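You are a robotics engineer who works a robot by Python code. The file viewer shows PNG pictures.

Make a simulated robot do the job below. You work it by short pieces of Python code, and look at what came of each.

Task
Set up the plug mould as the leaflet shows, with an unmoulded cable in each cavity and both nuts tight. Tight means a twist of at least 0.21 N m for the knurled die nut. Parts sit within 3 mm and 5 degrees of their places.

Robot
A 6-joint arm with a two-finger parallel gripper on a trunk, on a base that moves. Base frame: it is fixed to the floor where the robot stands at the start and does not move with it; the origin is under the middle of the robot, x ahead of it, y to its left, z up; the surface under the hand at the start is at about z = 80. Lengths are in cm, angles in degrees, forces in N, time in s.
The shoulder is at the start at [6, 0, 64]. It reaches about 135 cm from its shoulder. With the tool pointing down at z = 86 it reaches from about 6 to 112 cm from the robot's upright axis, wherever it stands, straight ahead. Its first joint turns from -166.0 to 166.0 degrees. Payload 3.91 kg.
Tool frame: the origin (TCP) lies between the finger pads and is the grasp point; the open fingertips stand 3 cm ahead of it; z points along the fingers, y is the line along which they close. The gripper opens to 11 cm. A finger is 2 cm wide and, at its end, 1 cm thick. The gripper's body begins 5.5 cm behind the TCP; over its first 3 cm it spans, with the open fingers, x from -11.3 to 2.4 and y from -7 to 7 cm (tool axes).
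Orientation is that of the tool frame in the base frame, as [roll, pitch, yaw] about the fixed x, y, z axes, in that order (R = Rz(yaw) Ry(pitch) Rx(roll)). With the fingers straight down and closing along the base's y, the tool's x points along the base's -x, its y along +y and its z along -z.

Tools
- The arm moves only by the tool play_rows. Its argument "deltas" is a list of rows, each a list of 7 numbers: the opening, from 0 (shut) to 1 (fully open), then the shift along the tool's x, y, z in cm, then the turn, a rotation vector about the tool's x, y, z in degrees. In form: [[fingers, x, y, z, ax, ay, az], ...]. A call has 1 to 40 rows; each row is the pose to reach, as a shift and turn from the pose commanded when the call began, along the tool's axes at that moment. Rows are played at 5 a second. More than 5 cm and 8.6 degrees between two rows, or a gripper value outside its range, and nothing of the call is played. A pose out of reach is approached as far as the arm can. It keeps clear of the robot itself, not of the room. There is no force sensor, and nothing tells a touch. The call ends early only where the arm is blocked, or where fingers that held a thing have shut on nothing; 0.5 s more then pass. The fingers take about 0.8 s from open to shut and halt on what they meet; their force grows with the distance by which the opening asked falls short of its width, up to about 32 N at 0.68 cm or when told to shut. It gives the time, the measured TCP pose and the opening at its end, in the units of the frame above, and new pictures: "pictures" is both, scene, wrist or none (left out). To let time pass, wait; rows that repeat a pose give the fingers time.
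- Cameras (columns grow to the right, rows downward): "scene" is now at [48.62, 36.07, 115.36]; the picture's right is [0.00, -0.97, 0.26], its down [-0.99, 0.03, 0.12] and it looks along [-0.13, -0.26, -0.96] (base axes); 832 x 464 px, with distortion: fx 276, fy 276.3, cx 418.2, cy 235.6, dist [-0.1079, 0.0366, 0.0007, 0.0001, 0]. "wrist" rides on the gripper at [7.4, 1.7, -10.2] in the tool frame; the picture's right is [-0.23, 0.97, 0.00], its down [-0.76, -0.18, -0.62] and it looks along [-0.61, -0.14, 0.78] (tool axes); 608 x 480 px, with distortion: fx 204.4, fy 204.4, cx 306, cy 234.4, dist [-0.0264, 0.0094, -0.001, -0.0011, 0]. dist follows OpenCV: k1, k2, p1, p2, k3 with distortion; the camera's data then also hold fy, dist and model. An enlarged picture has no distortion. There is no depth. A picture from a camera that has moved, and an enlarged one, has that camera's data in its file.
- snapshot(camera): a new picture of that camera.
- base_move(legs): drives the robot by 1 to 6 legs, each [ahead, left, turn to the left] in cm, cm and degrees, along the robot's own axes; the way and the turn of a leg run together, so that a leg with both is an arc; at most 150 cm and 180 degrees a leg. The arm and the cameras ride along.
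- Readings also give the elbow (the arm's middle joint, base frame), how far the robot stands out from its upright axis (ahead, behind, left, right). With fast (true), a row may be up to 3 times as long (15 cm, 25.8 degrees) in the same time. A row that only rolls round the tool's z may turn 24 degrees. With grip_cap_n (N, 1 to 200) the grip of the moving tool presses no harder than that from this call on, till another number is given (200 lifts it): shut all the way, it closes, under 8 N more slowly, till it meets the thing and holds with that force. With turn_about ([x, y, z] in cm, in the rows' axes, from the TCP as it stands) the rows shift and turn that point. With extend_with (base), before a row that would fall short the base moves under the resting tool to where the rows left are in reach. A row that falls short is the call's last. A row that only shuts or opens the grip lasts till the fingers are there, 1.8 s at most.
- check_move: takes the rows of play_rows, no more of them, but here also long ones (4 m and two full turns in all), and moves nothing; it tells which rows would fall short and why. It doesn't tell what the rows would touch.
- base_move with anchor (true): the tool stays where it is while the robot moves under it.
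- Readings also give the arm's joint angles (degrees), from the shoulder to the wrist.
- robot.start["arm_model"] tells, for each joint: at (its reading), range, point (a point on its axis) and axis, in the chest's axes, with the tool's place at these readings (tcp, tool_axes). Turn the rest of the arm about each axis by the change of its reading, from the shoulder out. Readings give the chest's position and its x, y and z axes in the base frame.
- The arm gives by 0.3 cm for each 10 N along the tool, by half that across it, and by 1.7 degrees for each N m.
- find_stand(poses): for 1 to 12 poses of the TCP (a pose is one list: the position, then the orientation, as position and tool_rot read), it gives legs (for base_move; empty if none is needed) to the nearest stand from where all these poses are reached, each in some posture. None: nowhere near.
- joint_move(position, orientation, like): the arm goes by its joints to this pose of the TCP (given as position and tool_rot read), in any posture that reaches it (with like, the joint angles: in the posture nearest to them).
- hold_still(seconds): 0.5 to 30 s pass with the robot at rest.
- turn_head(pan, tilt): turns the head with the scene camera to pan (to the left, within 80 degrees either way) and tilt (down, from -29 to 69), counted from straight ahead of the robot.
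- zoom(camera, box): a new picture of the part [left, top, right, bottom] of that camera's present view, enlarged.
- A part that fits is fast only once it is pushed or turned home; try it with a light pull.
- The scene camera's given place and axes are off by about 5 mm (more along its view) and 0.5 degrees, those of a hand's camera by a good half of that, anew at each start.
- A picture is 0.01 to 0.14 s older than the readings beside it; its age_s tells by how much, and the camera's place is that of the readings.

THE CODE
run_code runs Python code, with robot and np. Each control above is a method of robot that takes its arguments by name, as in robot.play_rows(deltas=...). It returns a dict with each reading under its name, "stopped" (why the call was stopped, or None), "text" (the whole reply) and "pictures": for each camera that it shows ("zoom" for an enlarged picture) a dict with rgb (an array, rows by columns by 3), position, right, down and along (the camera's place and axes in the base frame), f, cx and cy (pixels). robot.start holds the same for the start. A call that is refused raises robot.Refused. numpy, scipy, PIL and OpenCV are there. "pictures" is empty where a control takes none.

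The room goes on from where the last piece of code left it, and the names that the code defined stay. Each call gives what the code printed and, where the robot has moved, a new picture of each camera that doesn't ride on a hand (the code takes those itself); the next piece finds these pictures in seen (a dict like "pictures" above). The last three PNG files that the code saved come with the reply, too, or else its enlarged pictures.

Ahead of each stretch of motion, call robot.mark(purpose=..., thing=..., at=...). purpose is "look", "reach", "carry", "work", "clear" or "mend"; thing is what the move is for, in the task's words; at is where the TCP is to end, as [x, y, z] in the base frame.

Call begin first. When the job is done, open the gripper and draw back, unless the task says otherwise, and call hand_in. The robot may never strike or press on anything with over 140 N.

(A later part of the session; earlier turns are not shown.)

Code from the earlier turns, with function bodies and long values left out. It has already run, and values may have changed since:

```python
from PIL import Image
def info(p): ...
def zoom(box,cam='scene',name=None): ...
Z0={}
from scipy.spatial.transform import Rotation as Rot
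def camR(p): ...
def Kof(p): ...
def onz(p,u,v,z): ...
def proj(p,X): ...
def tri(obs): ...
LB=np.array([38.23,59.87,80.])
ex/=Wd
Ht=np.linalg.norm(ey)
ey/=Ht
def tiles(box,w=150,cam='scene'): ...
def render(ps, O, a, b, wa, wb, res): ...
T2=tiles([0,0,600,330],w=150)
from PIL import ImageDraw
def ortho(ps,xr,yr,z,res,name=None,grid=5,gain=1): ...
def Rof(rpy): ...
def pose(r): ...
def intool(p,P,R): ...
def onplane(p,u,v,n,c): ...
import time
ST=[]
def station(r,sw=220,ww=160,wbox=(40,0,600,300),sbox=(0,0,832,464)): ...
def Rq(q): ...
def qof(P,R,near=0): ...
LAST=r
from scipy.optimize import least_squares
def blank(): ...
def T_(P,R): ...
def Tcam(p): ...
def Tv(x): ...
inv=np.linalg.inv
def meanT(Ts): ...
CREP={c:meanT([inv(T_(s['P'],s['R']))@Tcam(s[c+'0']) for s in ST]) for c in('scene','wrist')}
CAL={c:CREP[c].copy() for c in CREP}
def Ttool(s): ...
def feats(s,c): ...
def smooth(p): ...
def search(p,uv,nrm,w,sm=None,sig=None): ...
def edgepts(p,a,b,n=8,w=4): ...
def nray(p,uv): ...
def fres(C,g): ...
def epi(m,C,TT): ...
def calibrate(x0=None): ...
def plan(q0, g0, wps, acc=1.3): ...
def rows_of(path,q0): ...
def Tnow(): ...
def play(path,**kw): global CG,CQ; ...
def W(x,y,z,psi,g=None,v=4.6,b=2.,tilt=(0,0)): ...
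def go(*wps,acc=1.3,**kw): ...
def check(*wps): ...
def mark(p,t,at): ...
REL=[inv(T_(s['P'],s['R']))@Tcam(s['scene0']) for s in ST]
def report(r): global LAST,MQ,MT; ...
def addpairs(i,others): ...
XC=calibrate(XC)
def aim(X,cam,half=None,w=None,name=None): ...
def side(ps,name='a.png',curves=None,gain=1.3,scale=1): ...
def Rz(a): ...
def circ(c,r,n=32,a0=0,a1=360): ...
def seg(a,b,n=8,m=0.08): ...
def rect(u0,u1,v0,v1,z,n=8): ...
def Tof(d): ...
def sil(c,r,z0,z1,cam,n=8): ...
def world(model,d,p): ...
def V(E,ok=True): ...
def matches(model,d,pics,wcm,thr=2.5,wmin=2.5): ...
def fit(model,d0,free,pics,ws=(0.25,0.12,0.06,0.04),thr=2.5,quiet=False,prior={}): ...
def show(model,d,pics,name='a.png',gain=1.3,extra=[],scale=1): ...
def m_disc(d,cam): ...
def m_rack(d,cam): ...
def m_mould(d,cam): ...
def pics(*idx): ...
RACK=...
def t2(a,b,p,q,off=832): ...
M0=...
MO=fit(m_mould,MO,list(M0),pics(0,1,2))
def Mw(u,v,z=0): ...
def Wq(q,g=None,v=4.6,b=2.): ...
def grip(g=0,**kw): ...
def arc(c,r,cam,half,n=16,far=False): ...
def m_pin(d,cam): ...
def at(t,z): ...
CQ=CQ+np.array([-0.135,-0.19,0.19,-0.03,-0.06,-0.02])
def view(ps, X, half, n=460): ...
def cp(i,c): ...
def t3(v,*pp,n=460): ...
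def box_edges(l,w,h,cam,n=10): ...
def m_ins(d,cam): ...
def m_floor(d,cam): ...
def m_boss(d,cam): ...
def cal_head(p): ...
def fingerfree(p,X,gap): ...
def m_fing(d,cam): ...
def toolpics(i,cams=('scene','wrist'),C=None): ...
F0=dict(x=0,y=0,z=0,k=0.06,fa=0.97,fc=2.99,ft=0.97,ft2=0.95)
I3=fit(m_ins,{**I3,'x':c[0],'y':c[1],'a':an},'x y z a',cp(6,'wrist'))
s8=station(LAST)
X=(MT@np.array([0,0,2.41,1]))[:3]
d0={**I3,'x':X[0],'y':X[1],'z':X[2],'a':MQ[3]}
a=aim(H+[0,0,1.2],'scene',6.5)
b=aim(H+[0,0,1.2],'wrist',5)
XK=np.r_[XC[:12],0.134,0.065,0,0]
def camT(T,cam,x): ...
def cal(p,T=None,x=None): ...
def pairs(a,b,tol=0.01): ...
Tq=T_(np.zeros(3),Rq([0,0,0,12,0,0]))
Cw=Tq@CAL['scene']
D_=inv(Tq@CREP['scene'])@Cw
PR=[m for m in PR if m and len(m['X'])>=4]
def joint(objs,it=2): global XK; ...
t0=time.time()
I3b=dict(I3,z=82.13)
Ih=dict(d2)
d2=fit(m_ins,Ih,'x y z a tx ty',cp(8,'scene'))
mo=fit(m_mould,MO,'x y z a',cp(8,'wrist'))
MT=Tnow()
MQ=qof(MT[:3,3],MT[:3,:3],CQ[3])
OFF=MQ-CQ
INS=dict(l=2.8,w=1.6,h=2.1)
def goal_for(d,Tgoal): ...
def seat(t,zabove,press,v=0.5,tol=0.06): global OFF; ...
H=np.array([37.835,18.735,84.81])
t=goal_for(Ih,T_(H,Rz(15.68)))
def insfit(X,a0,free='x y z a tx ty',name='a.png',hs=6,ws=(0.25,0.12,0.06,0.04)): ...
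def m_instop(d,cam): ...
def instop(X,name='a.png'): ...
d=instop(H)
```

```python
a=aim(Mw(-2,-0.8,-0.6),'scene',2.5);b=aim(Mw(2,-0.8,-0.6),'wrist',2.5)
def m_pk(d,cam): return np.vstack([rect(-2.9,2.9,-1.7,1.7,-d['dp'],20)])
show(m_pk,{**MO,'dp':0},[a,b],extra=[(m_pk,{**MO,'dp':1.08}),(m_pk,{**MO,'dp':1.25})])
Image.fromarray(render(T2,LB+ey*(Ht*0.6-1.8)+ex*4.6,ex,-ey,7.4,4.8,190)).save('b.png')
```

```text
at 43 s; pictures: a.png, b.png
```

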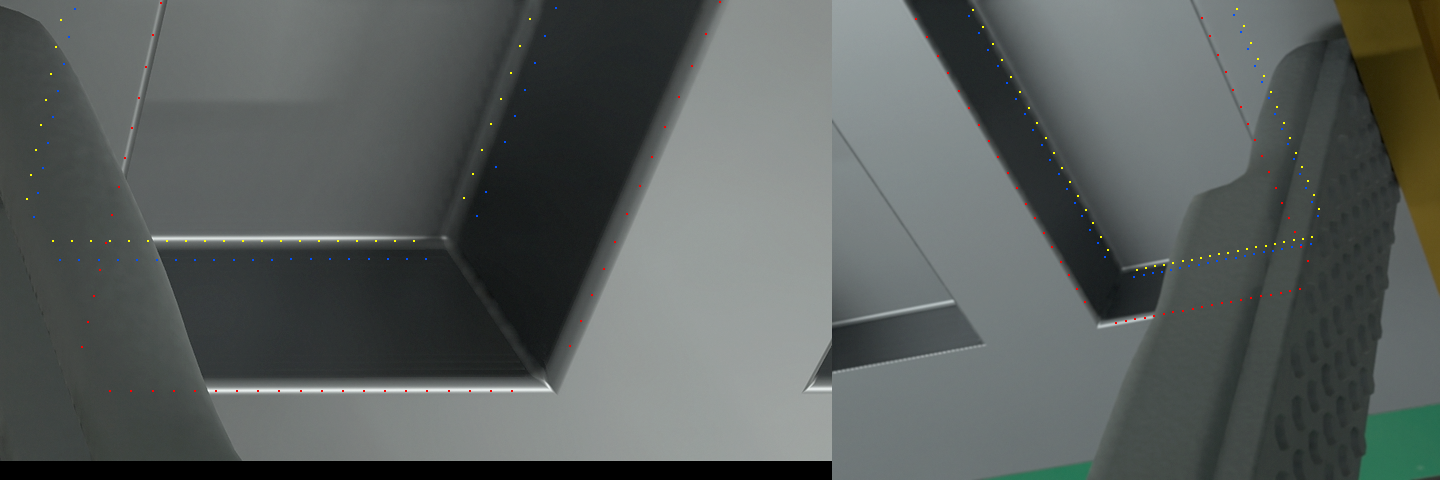

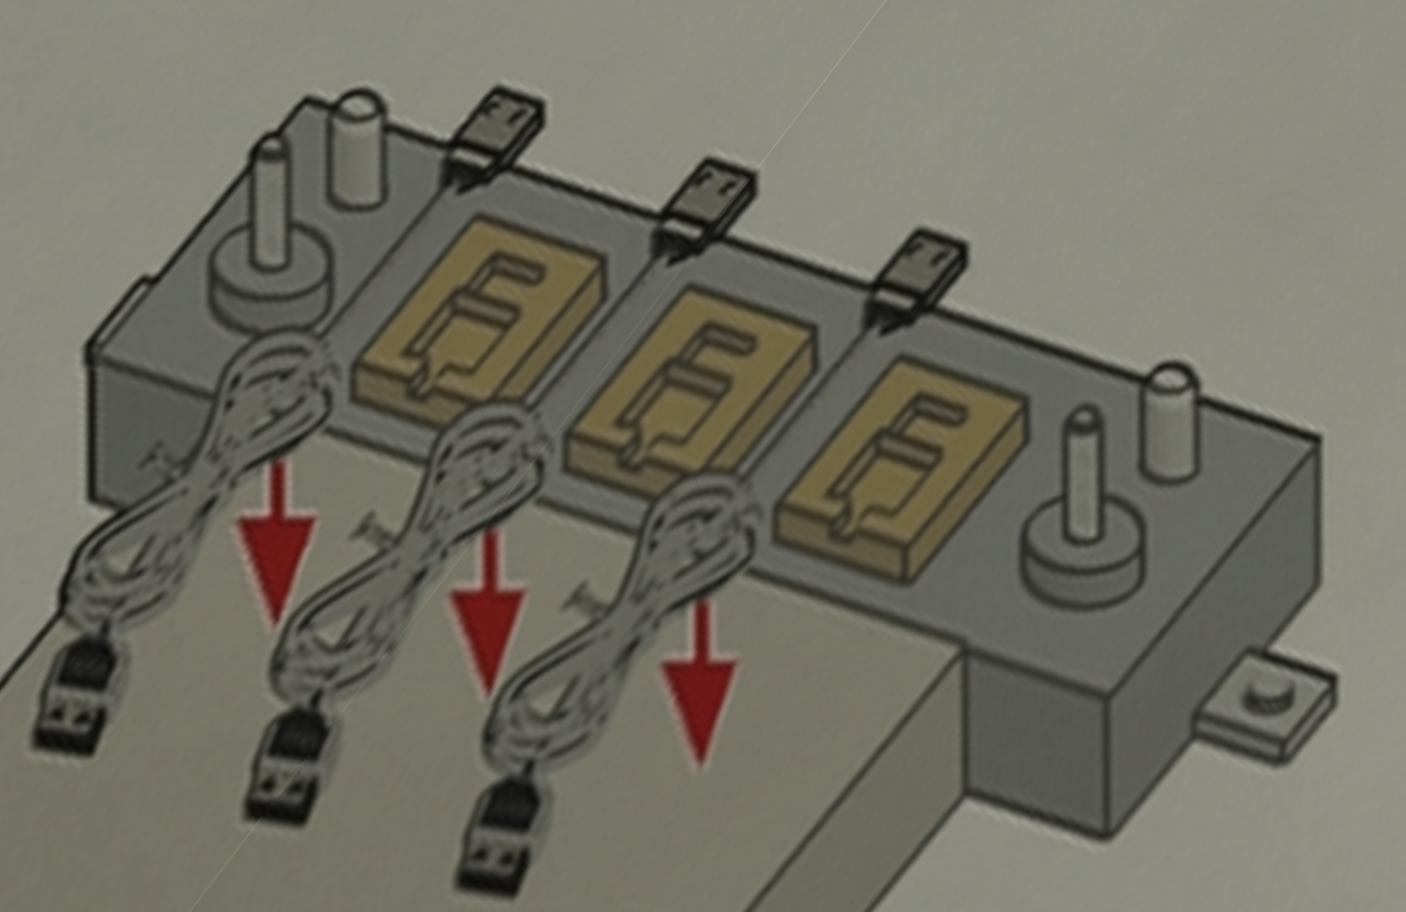

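```python
Z=[]
for m in PR:
    Ta=camT(Ttool(ST[m['a'][0]]),m['a'][1],XK);Tb=camT(Ttool(ST[m['b'][0]]),m['b'][1],XK)
    A=m['Na']@Ta[:3,:3].T;B=m['Nb']@Tb[:3,:3].T;t_=Tb[:3,3]-Ta[:3,3];c=(A*B).sum(1);la=(A@t_-c*(B@t_))/(1-c*c+1e-12);X=Ta[:3,3]+A*la[:,None]
    Z+=list(X[(abs(X[:,2]-80)<0.5)&(c<0.95)&(la<45),2])
print(len(Z),np.percentile(Z,[10,25,50,75,90]))
```

```text
352 [79.91  79.922 79.932 79.943 80.09 ]
at 43 s; pictures: none, as the robot has not moved
```

```python
OFF0=np.array([-0.03,0.0,-0.05,-0.07,0,0])
def release(g,thing,n=2):
    global OFF
    OFF=OFF0.copy();mark('clear',thing,at(MQ,MQ[2]+6));play([np.r_[at(CQ,MQ[2]+0.08),g]]*n)
def hop(t,zt,zc,g=None,z1=2.0,acc=1.3,b1=(4,6),b2=(6,4),vend=3):
    c=CQ+OFF;return go(Wq(at(c,c[2]+z1),v=2.5,b=0),Wq(at(c,zc),b=b1),Wq(at(t,zc),g,b=b2),Wq(at(t,zt),g,v=vend),acc=acc)
release(3.9,'mould insert')
t=[51.08,-29.39,84.35,-84.9]
mark('reach','mould insert',t)
r=hop(t,87.3,95,4.4)
I1=insfit([51.08,-29.39,82.1],-84.9,'x y z a',ws=(0.5,0.25,0.12,0.06,0.04))
s9=station(LAST)
```

```text
t 43.5 stop None | meas [37.81  18.774 87.385 15.659 -0.16  -0.226] | meas-cmd [-0.031 -0.035 -0.012 -0.105  0.001  0.116] | read-meas [-0.03   0.076  0.035] | gap 3.88 | J [-24.3, -11.3, 0.0, 122.0, -0.3, 69.1, 8.8]
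19 rows
t 48.5 stop None | meas [ 50.92  -29.332  87.276 -84.75    0.154   0.087] | meas-cmd [-0.19   0.058 -0.074  0.08   0.154  0.087] | read-meas [ 0.05  -0.048  0.024] | gap 4.49 | J [28.1, 4.4, 0.0, 105.9, 0.1, 69.6, 56.6]
x=51.074(0.003) y=-29.484(0.002) z=82.123(0.004) a=-85.237(0.061) | n 132 inl 0.73 med 0.76
station 9 25 12 31.4 s
at 48 s; pictures: scene, a.png
```

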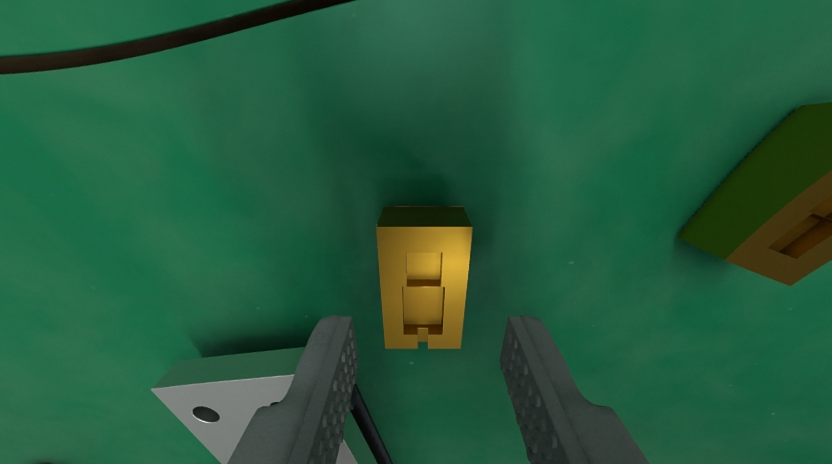

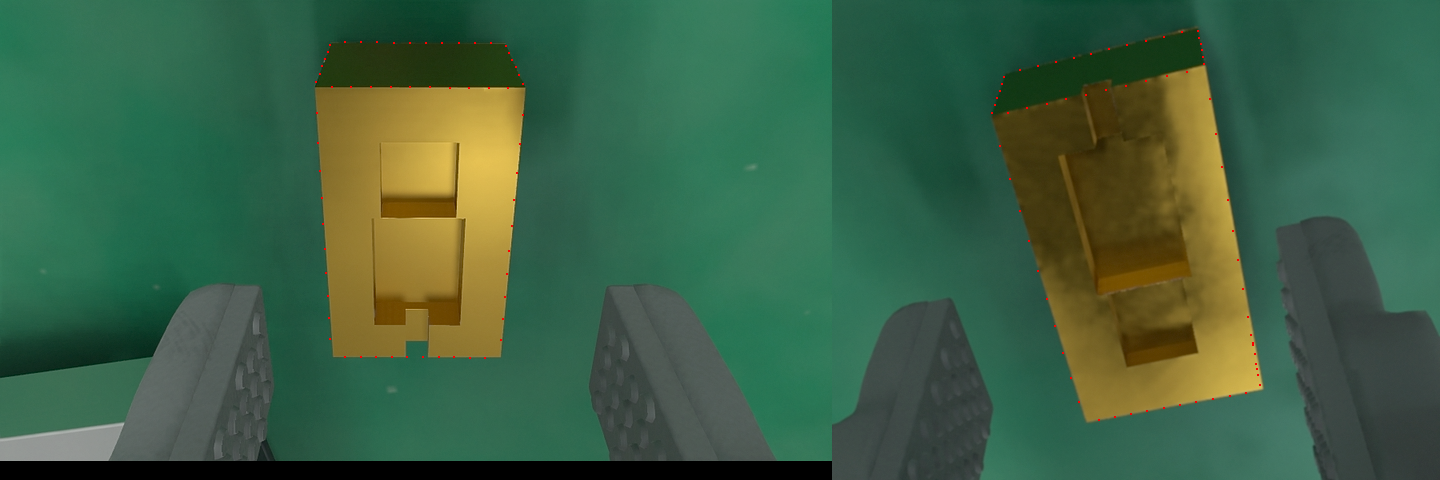

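```python
def pick_ins(I,k):
    global OFF
    OFF=0.5*(MQ-CQ)+0.5*OFF0
    t=[I['x'],I['y'],I['z']+2.25,I['a']]
    go(Wq(at(t,t[2]+1.6),v=1.5,b=0.5),Wq(t,4.1,v=1.2))
    d=insfit([I['x'],I['y'],I['z']],I['a'],'x y z a','b.png');e=inv(MT)@np.array([d['x'],d['y'],d['z'],1]);print(e)
    assert abs(e[0])<0.3 and abs(e[1])<0.3 and abs((MQ-CQ)[2])<0.25
    H=Mw(0,5.2*k);mark('carry','mould insert',H+[0,0,3.3]);r=grip(0);assert 3.0<r['finger_gap']<3.3
    OFF=OFF0.copy()
    hop([H[0],H[1],0,15.68],88.8,95,z1=1,acc=1.0,b1=(8,6),b2=(6,3),vend=2.5)
    X=(MT@np.array([e[0],0,e[2],1]))[:3];a=aim(H+[0,0,1.2],'scene',8);b=aim(H+[0,0,1.2],'wrist',6)
    d=fit(m_ins,dict(INS,x=X[0],y=X[1],z=X[2],a=MQ[3]),'x y z a tx ty',[a,b]);mo=fit(m_mould,MO,'x y z a',[a,b],ws=(0.12,0.06,0.04))
    show(m_ins,d,[a,b],extra=[(m_mould,mo)]);return d,mo
Ih,mo=pick_ins(I1,0)
```

```text
4 rows
t 49.6 stop None | meas [ 50.995 -29.511  84.307 -85.251   0.243   0.167] | meas-cmd [-0.189  0.002 -0.129 -0.009  0.32   0.21 ] | read-meas [-0.025 -0.029  0.093] | gap 4.19 | J [28.3, 5.5, 0.0, 107.9, 0.2, 66.7, 57.0]
x=51.078(0.003) y=-29.473(0.003) z=82.112(0.003) a=-85.326(0.071) | n 132 inl 0.76 med 1.06
[0.022 0.091 2.195 1.   ]
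t 50.4 stop None | meas [ 50.97  -29.512  84.304 -85.229   0.074  -0.129] | meas-cmd [-0.213  0.001 -0.132  0.012  0.151 -0.086] | read-meas [-0.02  -0.018  0.086] | gap 3.18 | J [28.3, 5.3, 0.0, 108.1, 0.1, 66.3, 57.0]
20 rows
t 55.5 stop None | meas [39.134 13.67  88.784 15.903  0.066 -0.   ] | meas-cmd [-0.142 -0.063 -0.066  0.153  0.066 -0.   ] | read-meas [-0.014  0.01  -0.044] | gap 3.18 | J [-17.6, -12.3, 0.0, 121.3, 0.0, 70.8, 1.7]
x=39.083(0.002) y=13.664(0.003) z=86.613(0.003) a=16.028(0.053) tx=0.356(0.133) ty=0.229(0.064) | n 107 inl 0.99 med 0.17
x=39.250(0.003) y=13.733(0.004) z=83.919(0.004) a=15.633(0.031) | n 129 inl 0.80 med 0.87
at 55 s; pictures: scene, b.png, a.png
```

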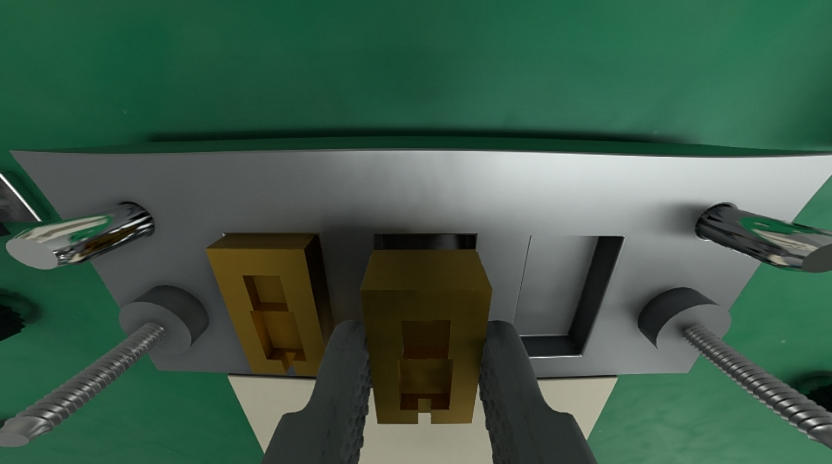

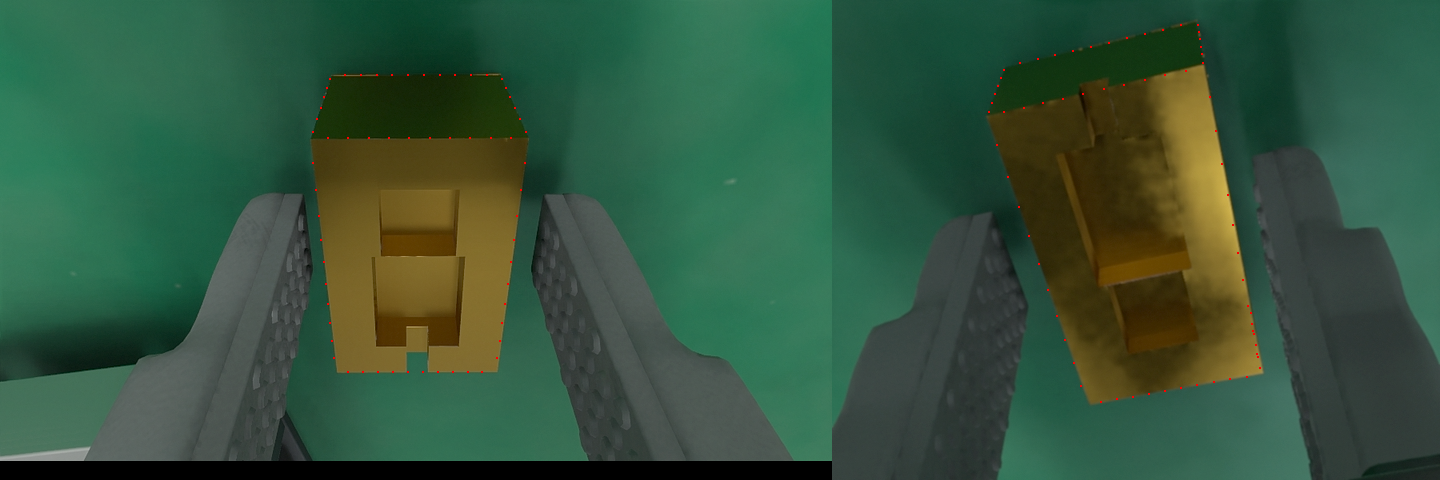

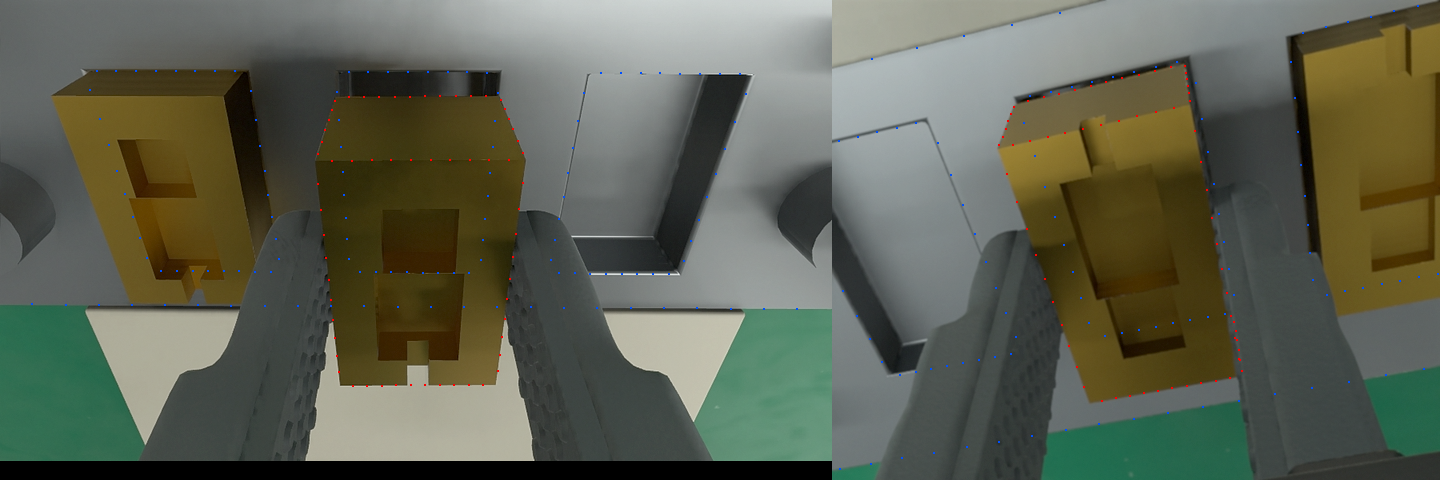

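```python
def place_ins(Ih,k):
    H=Mw(0,5.2*k,1.02);t=goal_for({**Ih,'tx':0.6*Ih['tx'],'ty':0.6*Ih['ty']},T_(H,Rz(15.66)));print(t,MQ)
    seat(t,1.4,0.25);d=instop(H,'b.png');assert abs(d['z']-H[2])<0.08;return d
PI={1:d};PI[0]=place_ins(Ih,0)
OFF0=np.array([-0.08,0,-0.06,0,0.04,0])
release(3.9,'mould insert')
t=[37.48,-34.17,84.35,74.25]
mark('reach','mould insert',t)
r=hop(t,87.3,95,4.4)
I2=insfit([37.48,-34.17,82.1],74.25,'x y z a',ws=(0.5,0.25,0.12,0.06,0.04))
```

```text
[39.292 13.746 87.101 15.535 -0.148 -0.137] [39.134 13.67  88.784 15.903  0.066 -0.   ]
2 rows
t 56.3 stop None | meas [39.345 13.728 88.481 15.386  0.038  0.05 ] | meas-cmd [-0.09  -0.081 -0.086  0.003  0.253  0.186] | read-meas [0.055 0.022 0.099] | gap 3.18 | J [-17.6, -11.9, 0.0, 121.3, 0.0, 70.5, 2.2]
err [ 0.052 -0.018 -0.02  -0.149  0.187  0.186]
5 rows
t 57.4 stop None | meas [39.301 13.779 87.093 15.391 -0.42  -0.056] | meas-cmd [-0.081 -0.048  0.156 -0.141 -0.019  0.266] | read-meas [-0.021 -0.059 -0.043] | gap 3.18 | J [-17.8, -11.5, 0.0, 122.5, -0.5, 69.0, 2.6]
x=39.250(0.002) y=13.759(0.003) z=84.922(0.002) a=15.505(0.067) tx=-0.246(0.159) ty=0.005(0.066) | n 86 inl 0.98 med 0.21
t 58.0 stop None | meas [39.292 13.806 87.09  15.468 -0.494 -0.023] | meas-cmd [-0.09  -0.021 -0.084 -0.064 -0.093  0.3  ] | read-meas [-0.022 -0.056 -0.05 ] | gap 3.89 | J [-17.9, -11.5, 0.0, 122.5, -0.5, 69.0, 2.7]
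17 rows
t 62.6 stop None | meas [ 37.436 -34.246  87.265  73.934   0.214   0.114] | meas-cmd [-0.124 -0.076 -0.095 -0.316  0.254  0.114] | read-meas [ 0.074  0.016 -0.025] | gap 4.49 | J [39.6, -3.5, 0.0, 114.7, 0.1, 68.9, -113.5]
x=37.458(0.002) y=-34.205(0.002) z=82.112(0.005) a=74.033(0.058) | n 131 inl 0.79 med 0.66
at 63 s; pictures: scene, b.png, a.png
```

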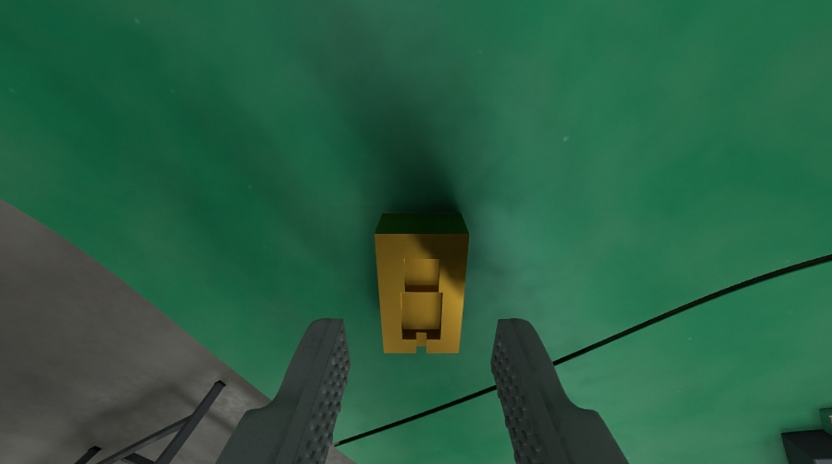

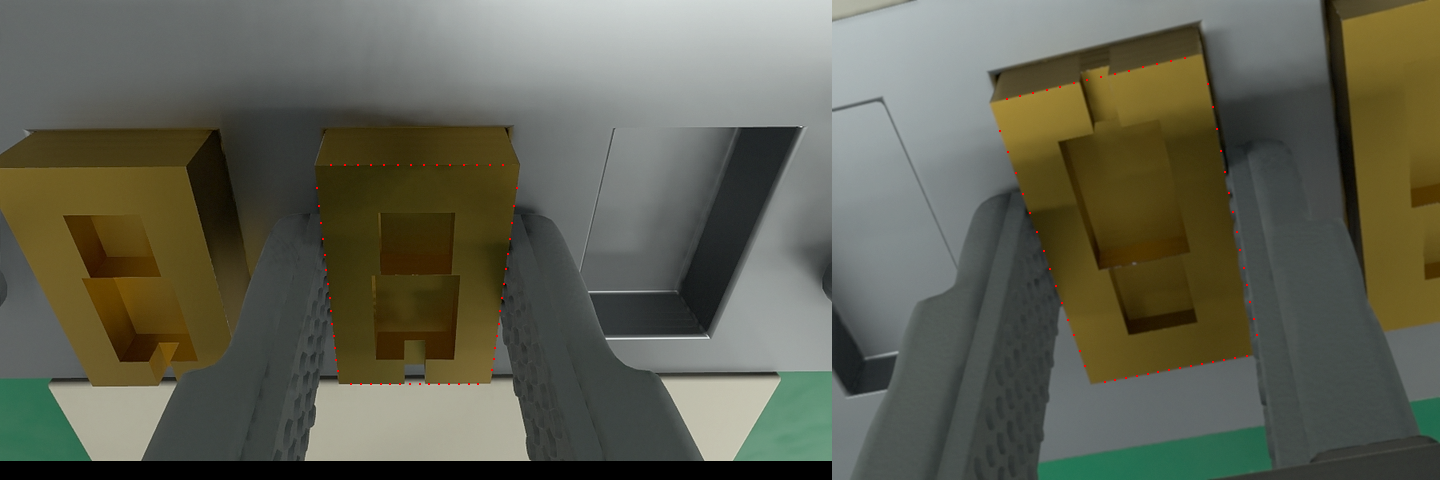

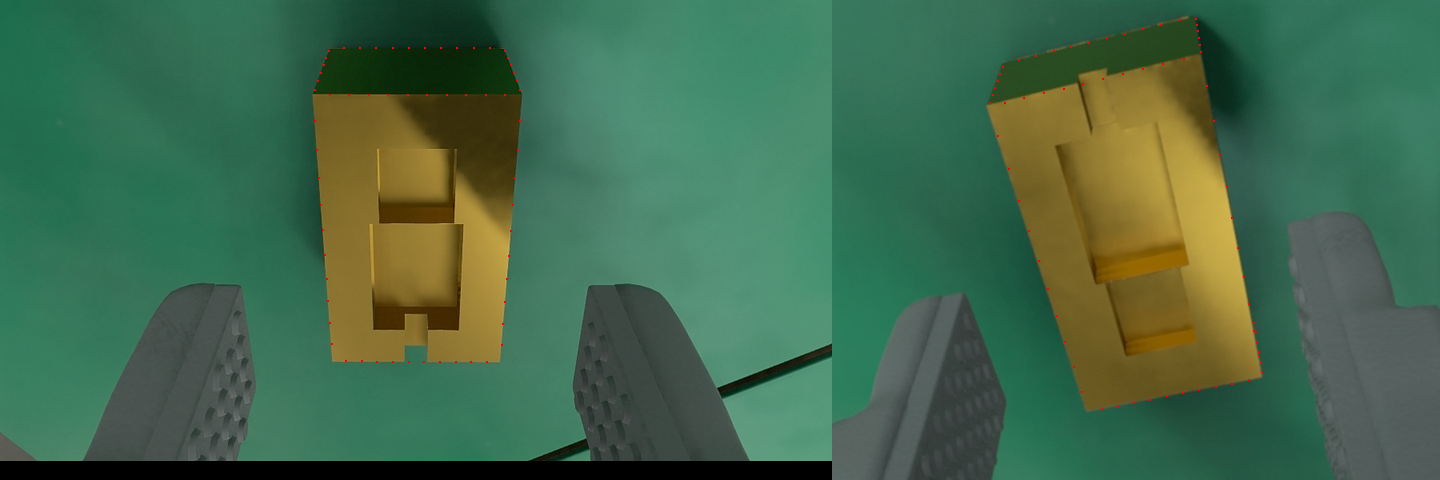

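```python
Ih,mo=pick_ins(I2,-1)
assert abs(Ih['tx'])<1.5 and abs(Ih['ty'])<1.5 and np.hypot(mo['x']-MO['x'],mo['y']-MO['y'])<0.05 and np.linalg.norm(np.array([Ih['x'],Ih['y']])-Mw(0,-5.2)[:2])<0.35
PI[-1]=place_ins(Ih,-1)
X=[14.2,48.8,80.4]
ortho(cp(1,'scene'),(8,20),(36,62),80.5,55,'a.png',grid=1,gain=1.6)
```

```text
4 rows
t 63.9 stop None | meas [ 37.524 -34.163  84.293  73.937  -0.225   0.316] | meas-cmd [-0.036  0.004 -0.147 -0.254 -0.077  0.373] | read-meas [ 0.056  0.113 -0.033] | gap 4.18 | J [39.3, -2.6, 0.0, 117.1, -0.4, 65.5, -113.0]
x=37.451(0.002) y=-34.209(0.003) z=82.130(0.003) a=74.019(0.057) | n 131 inl 0.80 med 0.75
[0.053 0.049 2.163 1.   ]
t 64.8 stop None | meas [ 37.514 -34.162  84.326  73.981  -0.187   0.237] | meas-cmd [-0.046  0.005 -0.114 -0.21  -0.04   0.294] | read-meas [ 0.056  0.122 -0.026] | gap 3.21 | J [39.3, -2.6, 0.0, 117.1, -0.3, 65.5, -113.1]
17 rows
t 69.3 stop None | meas [40.658  8.679 88.786 15.797  0.178  0.044] | meas-cmd [-0.072 -0.047 -0.074  0.117  0.218  0.044] | read-meas [-0.038  0.131  0.044] | gap 3.21 | J [-10.9, -12.0, 0.0, 121.1, 0.2, 70.8, -4.9]
x=40.569(0.002) y=8.672(0.003) z=86.582(0.003) a=15.714(0.065) tx=0.386(0.152) ty=-0.119(0.072) | n 106 inl 0.95 med 0.30
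x=39.206(0.003) y=13.715(0.004) z=83.881(0.004) a=15.809(0.040) | n 130 inl 0.68 med 0.99
[40.742  8.741 87.134 15.742 -0.054  0.116] [40.658  8.679 88.786 15.797  0.178  0.044]
1 rows
t 69.8 stop None | meas [40.754  8.735 88.583 15.831 -0.311 -0.027] | meas-cmd [-0.06  -0.053 -0.025  0.205 -0.039 -0.099] | read-meas [ 0.016 -0.045 -0.053] | gap 3.21 | J [-11.2, -11.9, 0.0, 121.1, -0.3, 70.6, -4.5]
err [ 0.011 -0.006  0.05   0.089 -0.257 -0.143]
5 rows
t 70.9 stop None | meas [40.714  8.728 87.121 15.355 -0.021  0.205] | meas-cmd [-0.088 -0.067  0.212 -0.182 -0.006 -0.01 ] | read-meas [ 0.046 -0.088 -0.011] | gap 3.21 | J [-11.0, -11.4, 0.0, 122.3, 0.0, 69.1, -4.3]
x=40.621(0.002) y=8.714(0.003) z=84.919(0.002) a=15.318(0.064) tx=0.102(0.149) ty=0.079(0.063) | n 84 inl 0.98 med 0.10
at 71 s; pictures: scene, b.png, a.png
```

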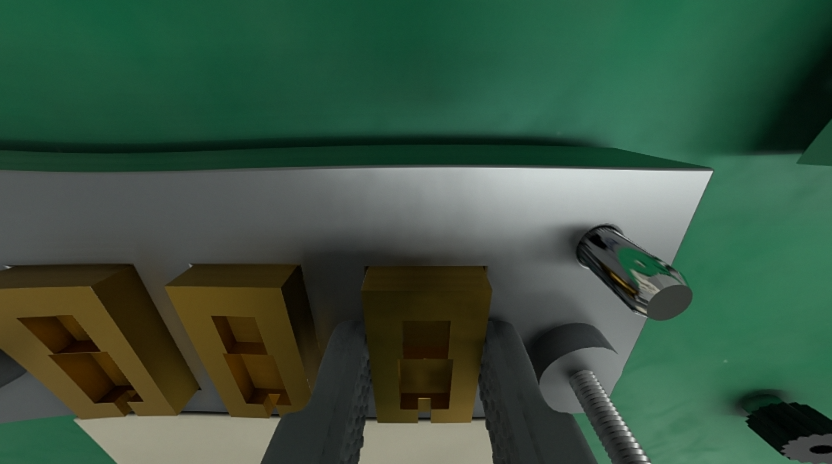

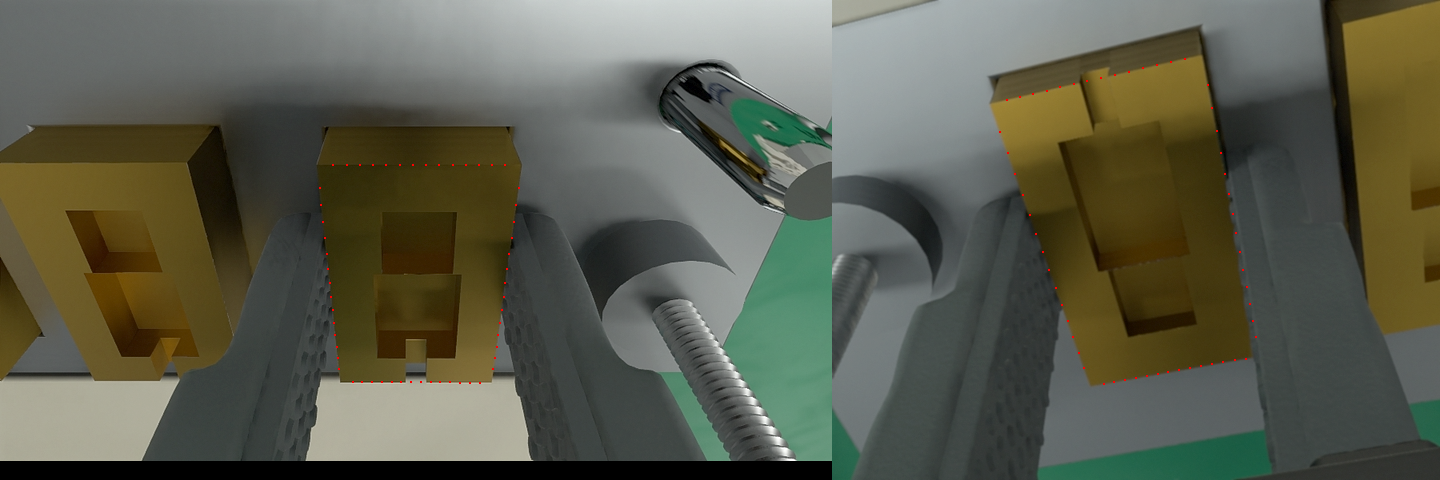

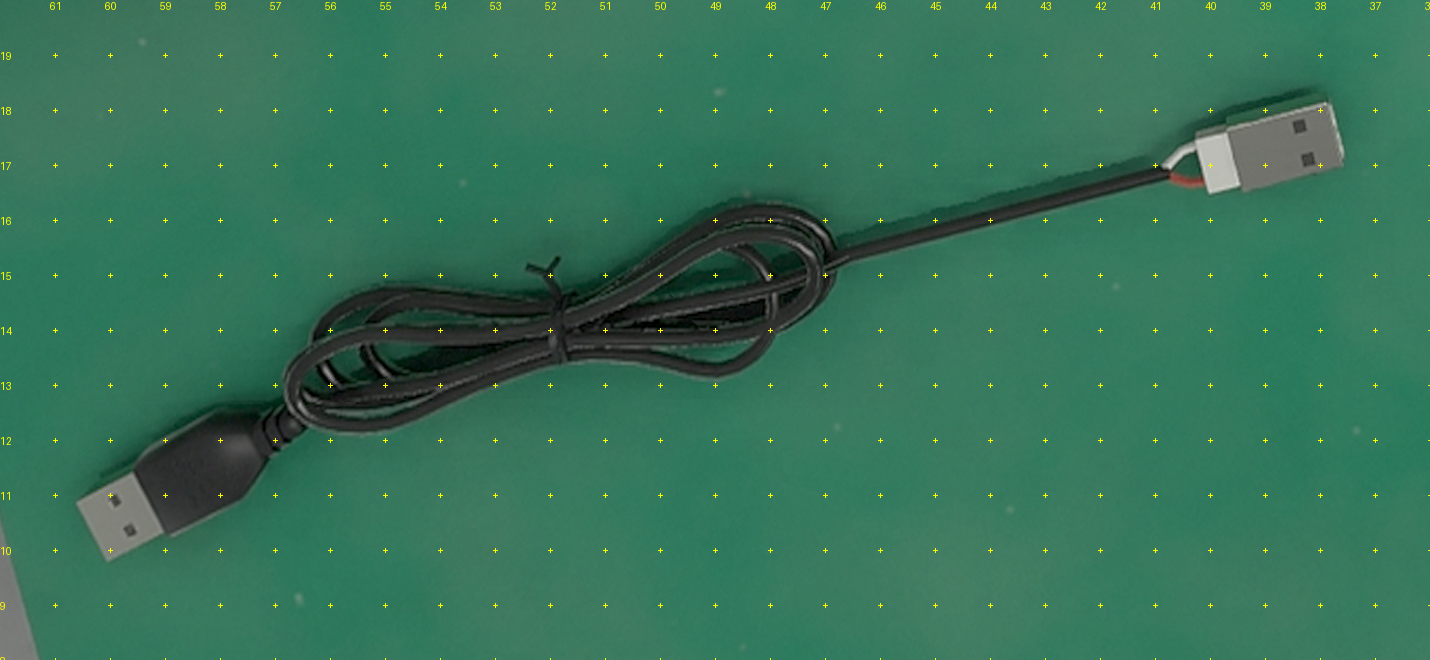

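```python
def cal_head(p): return cal({**p,'cam':'scene'},Tcam(p)@inv(CREP['scene']))
q=cal_head(Z0['cab']);CB={}
for n,tip,wa in[('A',(203,399),(433,314)),('B',(231,118),(472,91))]:
    A=onz(q,*tip,80.75);B=onz(q,*wa,80.9);CB[n]=(B,np.degrees(np.arctan2(*(A-B)[1::-1])));print(A,B,CB[n][1],np.linalg.norm(A-B))
release(3.9,'mould insert')
for s in ST: s['T']=Ttool(s)
def Ttool(s):
    if 'T' not in s: s['T']=Tcam(s['scene0'])@inv(CREP['scene'])
    return s['T']
for s in ST:
    s['cp']={c:[cal(p) for p in s[c]] for c in('scene','wrist')}
def cp(i,c):
    s=ST[i]
    if 'cp' not in s: s['cp']={c:[cal(p) for p in s[c]] for c in('scene','wrist')}
    return s['cp'][c]
def pics(*idx): return [p for i in idx for c in('scene','wrist') for p in cp(i,c)]
def head(pan,tilt,thing):
    global REL
    for i in range(len(ST)): cp(i,'scene')
    T=Tnow();mark('look',thing,T[:3,3]);w0=robot.snapshot(camera='wrist')['pictures']['wrist']
    r=robot.turn_head(pan=pan,tilt=tilt);w1=robot.snapshot(camera='wrist')['pictures']['wrist']
    print('wrist cam moved',w1['position']-w0['position'],w1['along']-w0['along'],r['head pan, tilt'])
    CREP['scene']=inv(T)@Tcam(robot.snapshot(camera='scene')['pictures']['scene']);REL=[];report(r)
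CREP25=CREP['scene'].copy()
head(0,-3,'bare plug of the cable')
B,an=CB['A'];t=[B[0],B[1],83.1,an]
mark('reach','unmoulded cable',t)
r=hop(t,86.5,95,4.2)
s10=station(LAST)
def orth2(ps,c,a,l0,l1,wd,z,res,name,gain=1.6):
    u=Rz(a)@[1,0,0];v=Rz(a)@[0,1,0];O=np.array([c[0],c[1],z])+l0*u+wd*v
    img=render(ps,O,u,-v,l1-l0,2*wd,res);img=(255*(img/255.)**(1/gain)).astype(np.uint8);im=Image.fromarray(img);d=ImageDraw.Draw(im)
    for x in range(int(np.ceil(l0)),int(l1)+1):
        d.text(((x-l0)*res-3,0),str(x),fill=(255,255,0))
        for y in range(-int(wd),int(wd)+1):
            U,V_=(x-l0)*res,(wd-y)*res;d.line([U-2,V_,U+2,V_],fill=(255,255,0));d.line([U,V_-2,U,V_+2],fill=(255,255,0))
    if name: im.save(name)
    return np.array(im)
Image.fromarray(np.vstack([orth2(cp(10,c),B,an,-10,16,3,80.6,55,None) for c in('scene','wrist')])).save('a.png')
```

```text
[57.387 12.873 80.75 ] [62.546 -0.81  80.9  ] 110.66032991629868 14.624533785836661
[70.448 12.035 80.75 ] [73.713 -2.177 80.9  ] 102.93966811914356 14.582761185492378
t 71.7 stop None | meas [40.802  8.748 87.11  15.36  -0.161  0.244] | meas-cmd [-0.    -0.046 -0.091 -0.176 -0.146  0.029] | read-meas [0.028 0.042 0.03 ] | gap 3.9 | J [-11.1, -11.3, 0.0, 122.3, -0.1, 69.2, -4.2]
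wrist cam moved [0. 0. 0.] [0. 0. 0.] [0.0, -2.9]
t 73.0 stop None | meas [40.802  8.748 87.11  15.36  -0.161  0.244] | meas-cmd [-0.    -0.046 -0.091 -0.176 -0.146  0.029] | read-meas [0.028 0.042 0.03 ] | gap 3.9 | J [-11.1, -11.3, 0.0, 122.3, -0.1, 69.2, -4.2]
18 rows
t 77.0 stop None | meas [ 62.57   -0.987  86.494 110.593   0.166  -0.019] | meas-cmd [-0.056 -0.177 -0.066 -0.067  0.206 -0.019] | read-meas [ 0.08  -0.023  0.056] | gap 4.17 | J [0.9, 8.5, 0.0, 101.7, 0.2, 69.5, -111.5]
station 10 25 12 27.7 s
at 77 s; pictures: scene, a.png
```

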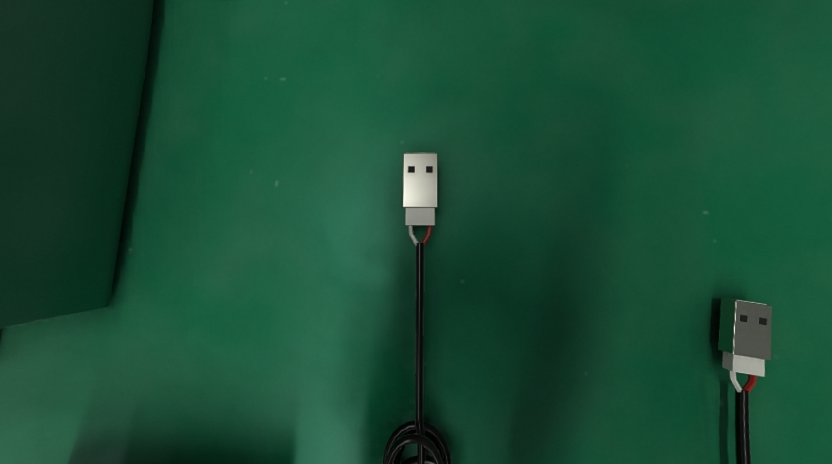

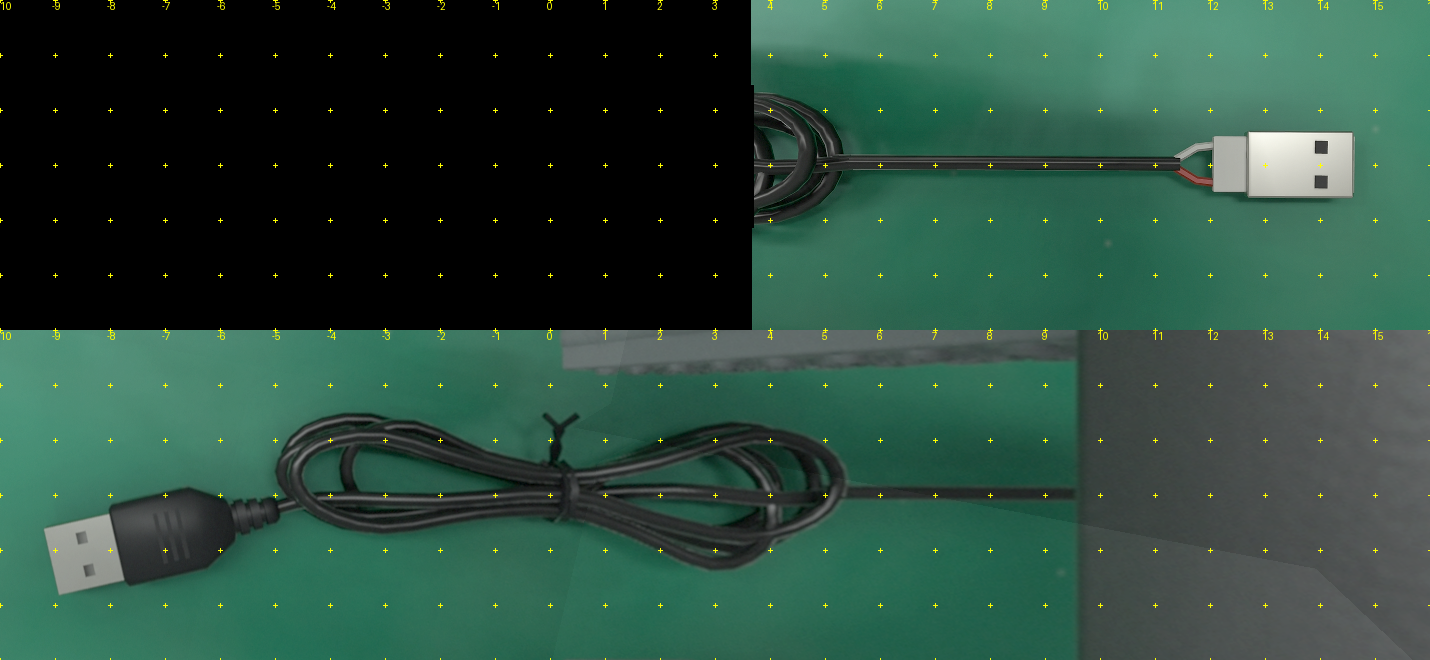

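```python
def m_plug(d,cam):
    L,w=d['L'],d['w'];E=[rect(-L,0,-w,w,0,12)]+[rect(-d['hx']-d['hs'],-d['hx']+d['hs'],s*d['hy']-d['hs'],s*d['hy']+d['hs'],0,3) for s in(1,-1)]
    if d.get('lead',1):
        c=np.array([0,-d['lz']]);e=cam[1:]-c;D=np.linalg.norm(e);a=np.arctan2(e[1],e[0]);b=np.arccos(d['lr']/D)
        for s in(1,-1):
            p=c+d['lr']*np.array([np.cos(a+s*b),np.sin(a+s*b)]);E.append(seg([-8.8,*p],[-3.5,*p],20,0))
    return np.vstack(E)
tip=np.array([B[0],B[1],80.6])+Rz(an)@[14.6,0.01,0]
PL=dict(x=tip[0],y=tip[1],z=80.6,a=an,L=1.92,w=0.6,hx=0.59,hy=0.315,hs=0.115,lz=0.225,lr=0.13)
a1=aim(tip+Rz(an)@[-1,0,0],'scene',3)
OFF=0.5*(MQ-CQ)+0.5*OFF0
G=np.array([B[0],B[1],0])+Rz(an)@[0.1,0.05,0];t=[G[0],G[1],83.13,an-0.15]
go(Wq(at(t,t[2]+1.8),v=1.5,b=0.5),Wq(t,4.0,v=1.2))
a2=aim(tip+Rz(an)@[-1,0,0],'scene',3);a3=aim(tip+Rz(an)@[-5,0,0],'scene',6)
PL=fit(m_plug,PL,'x y z a L w hx hy hs lr lz',[a1,a2,a3]+cp(10,'scene'),ws=(0.1,0.05,0.03,0.02))
b=aim([G[0],G[1],80.6],'wrist',6)
show(m_plug,PL,[a2,b])
```

```text
4 rows
t 78.3 stop None | meas [ 62.484  -0.72   83.065 110.56    0.16   -0.022] | meas-cmd [-0.048 -0.075 -0.128  0.016  0.282 -0.032] | read-meas [0.136 0.04  0.045] | gap 3.89 | J [0.7, 9.4, 0.0, 104.3, 0.2, 66.0, -111.3]
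x=57.401(0.003) y=12.834(0.008) z=80.693(0.020) a=110.398(0.024) L=1.901(0.005) w=0.590(0.002) hx=0.596(0.003) hy=0.318(0.004) hs=0.117(0.002) lr=0.111(0.005) lz=0.479(0.420) | n 375 inl 0.95 med 0.28
at 78 s; pictures: scene, a.png
```

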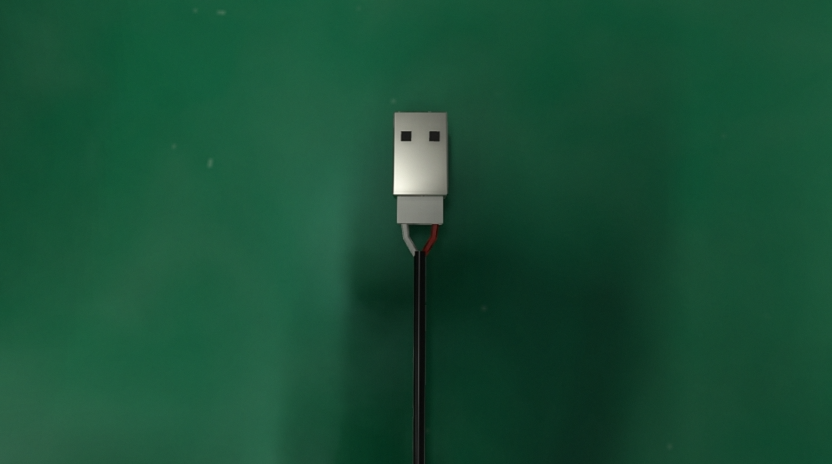

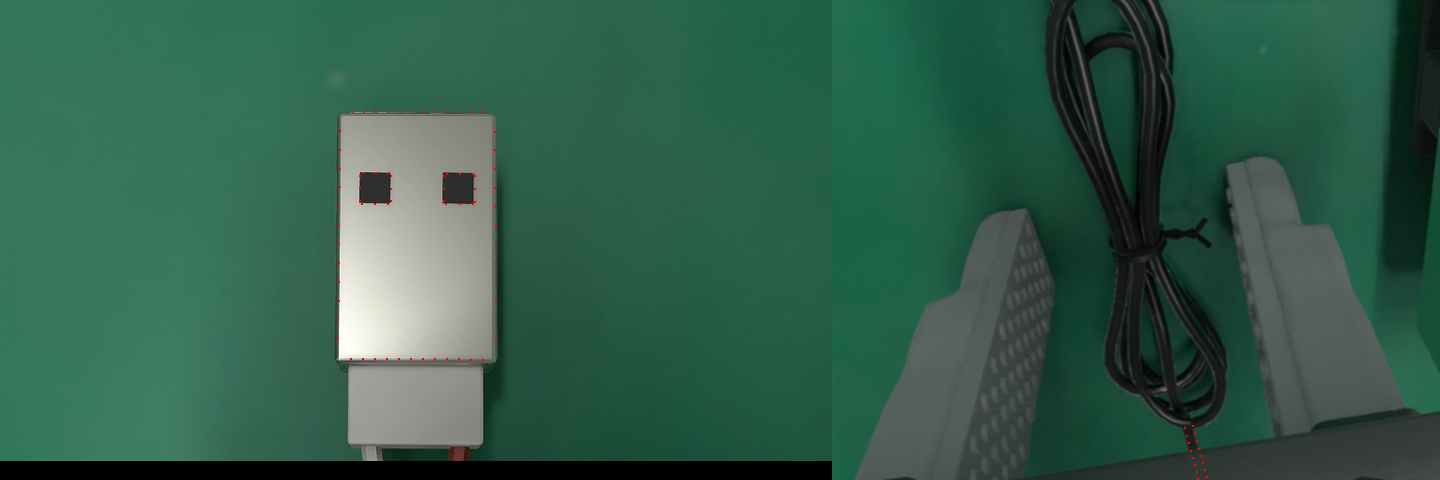

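```python
PL.update(lz=0.225,lr=0.108)
mark('carry','unmoulded cable',Mw(-12.7,-5.2,3.3))
r=grip(0,grip_cap_n=20)
def plugfit(d0,free='x y z a',ws=(0.3,0.15,0.06,0.03,0.02)):
    tip=np.array([d0['x'],d0['y'],d0['z']])
    a2=aim(tip+Rz(d0['a'])@[-1.3,0,0],'scene',4);a3=aim(tip+Rz(d0['a'])@[-5,0,0],'scene',6)
    return fit(m_plug,d0,free,[a2,a3],ws=ws),a2,a3
d,a2,a3=plugfit(PL)
b=aim([G[0],G[1],80.6],'wrist',6)
show(m_plug,d,[a2,b]);print(inv(MT)@Tof(d))
```

```text
t 79.9 stop None | meas [ 62.512  -0.599  83.037 110.588  -0.161   0.097] | meas-cmd [-0.021  0.046 -0.156  0.044 -0.038  0.087] | read-meas [0.048 0.019 0.013] | gap 1.31 | J [0.5, 9.5, 0.0, 104.3, -0.2, 66.1, -110.9]
x=57.325(0.002) y=12.921(0.003) z=80.684(0.011) a=110.933(0.036) | n 148 inl 0.89 med 0.38
[[ -1.      0.006   0.002 -14.486]
 [  0.006   1.      0.003   0.095]
 [ -0.002   0.003  -1.      2.324]
 [  0.      0.      0.      1.   ]]
at 80 s; pictures: scene, a.png
```

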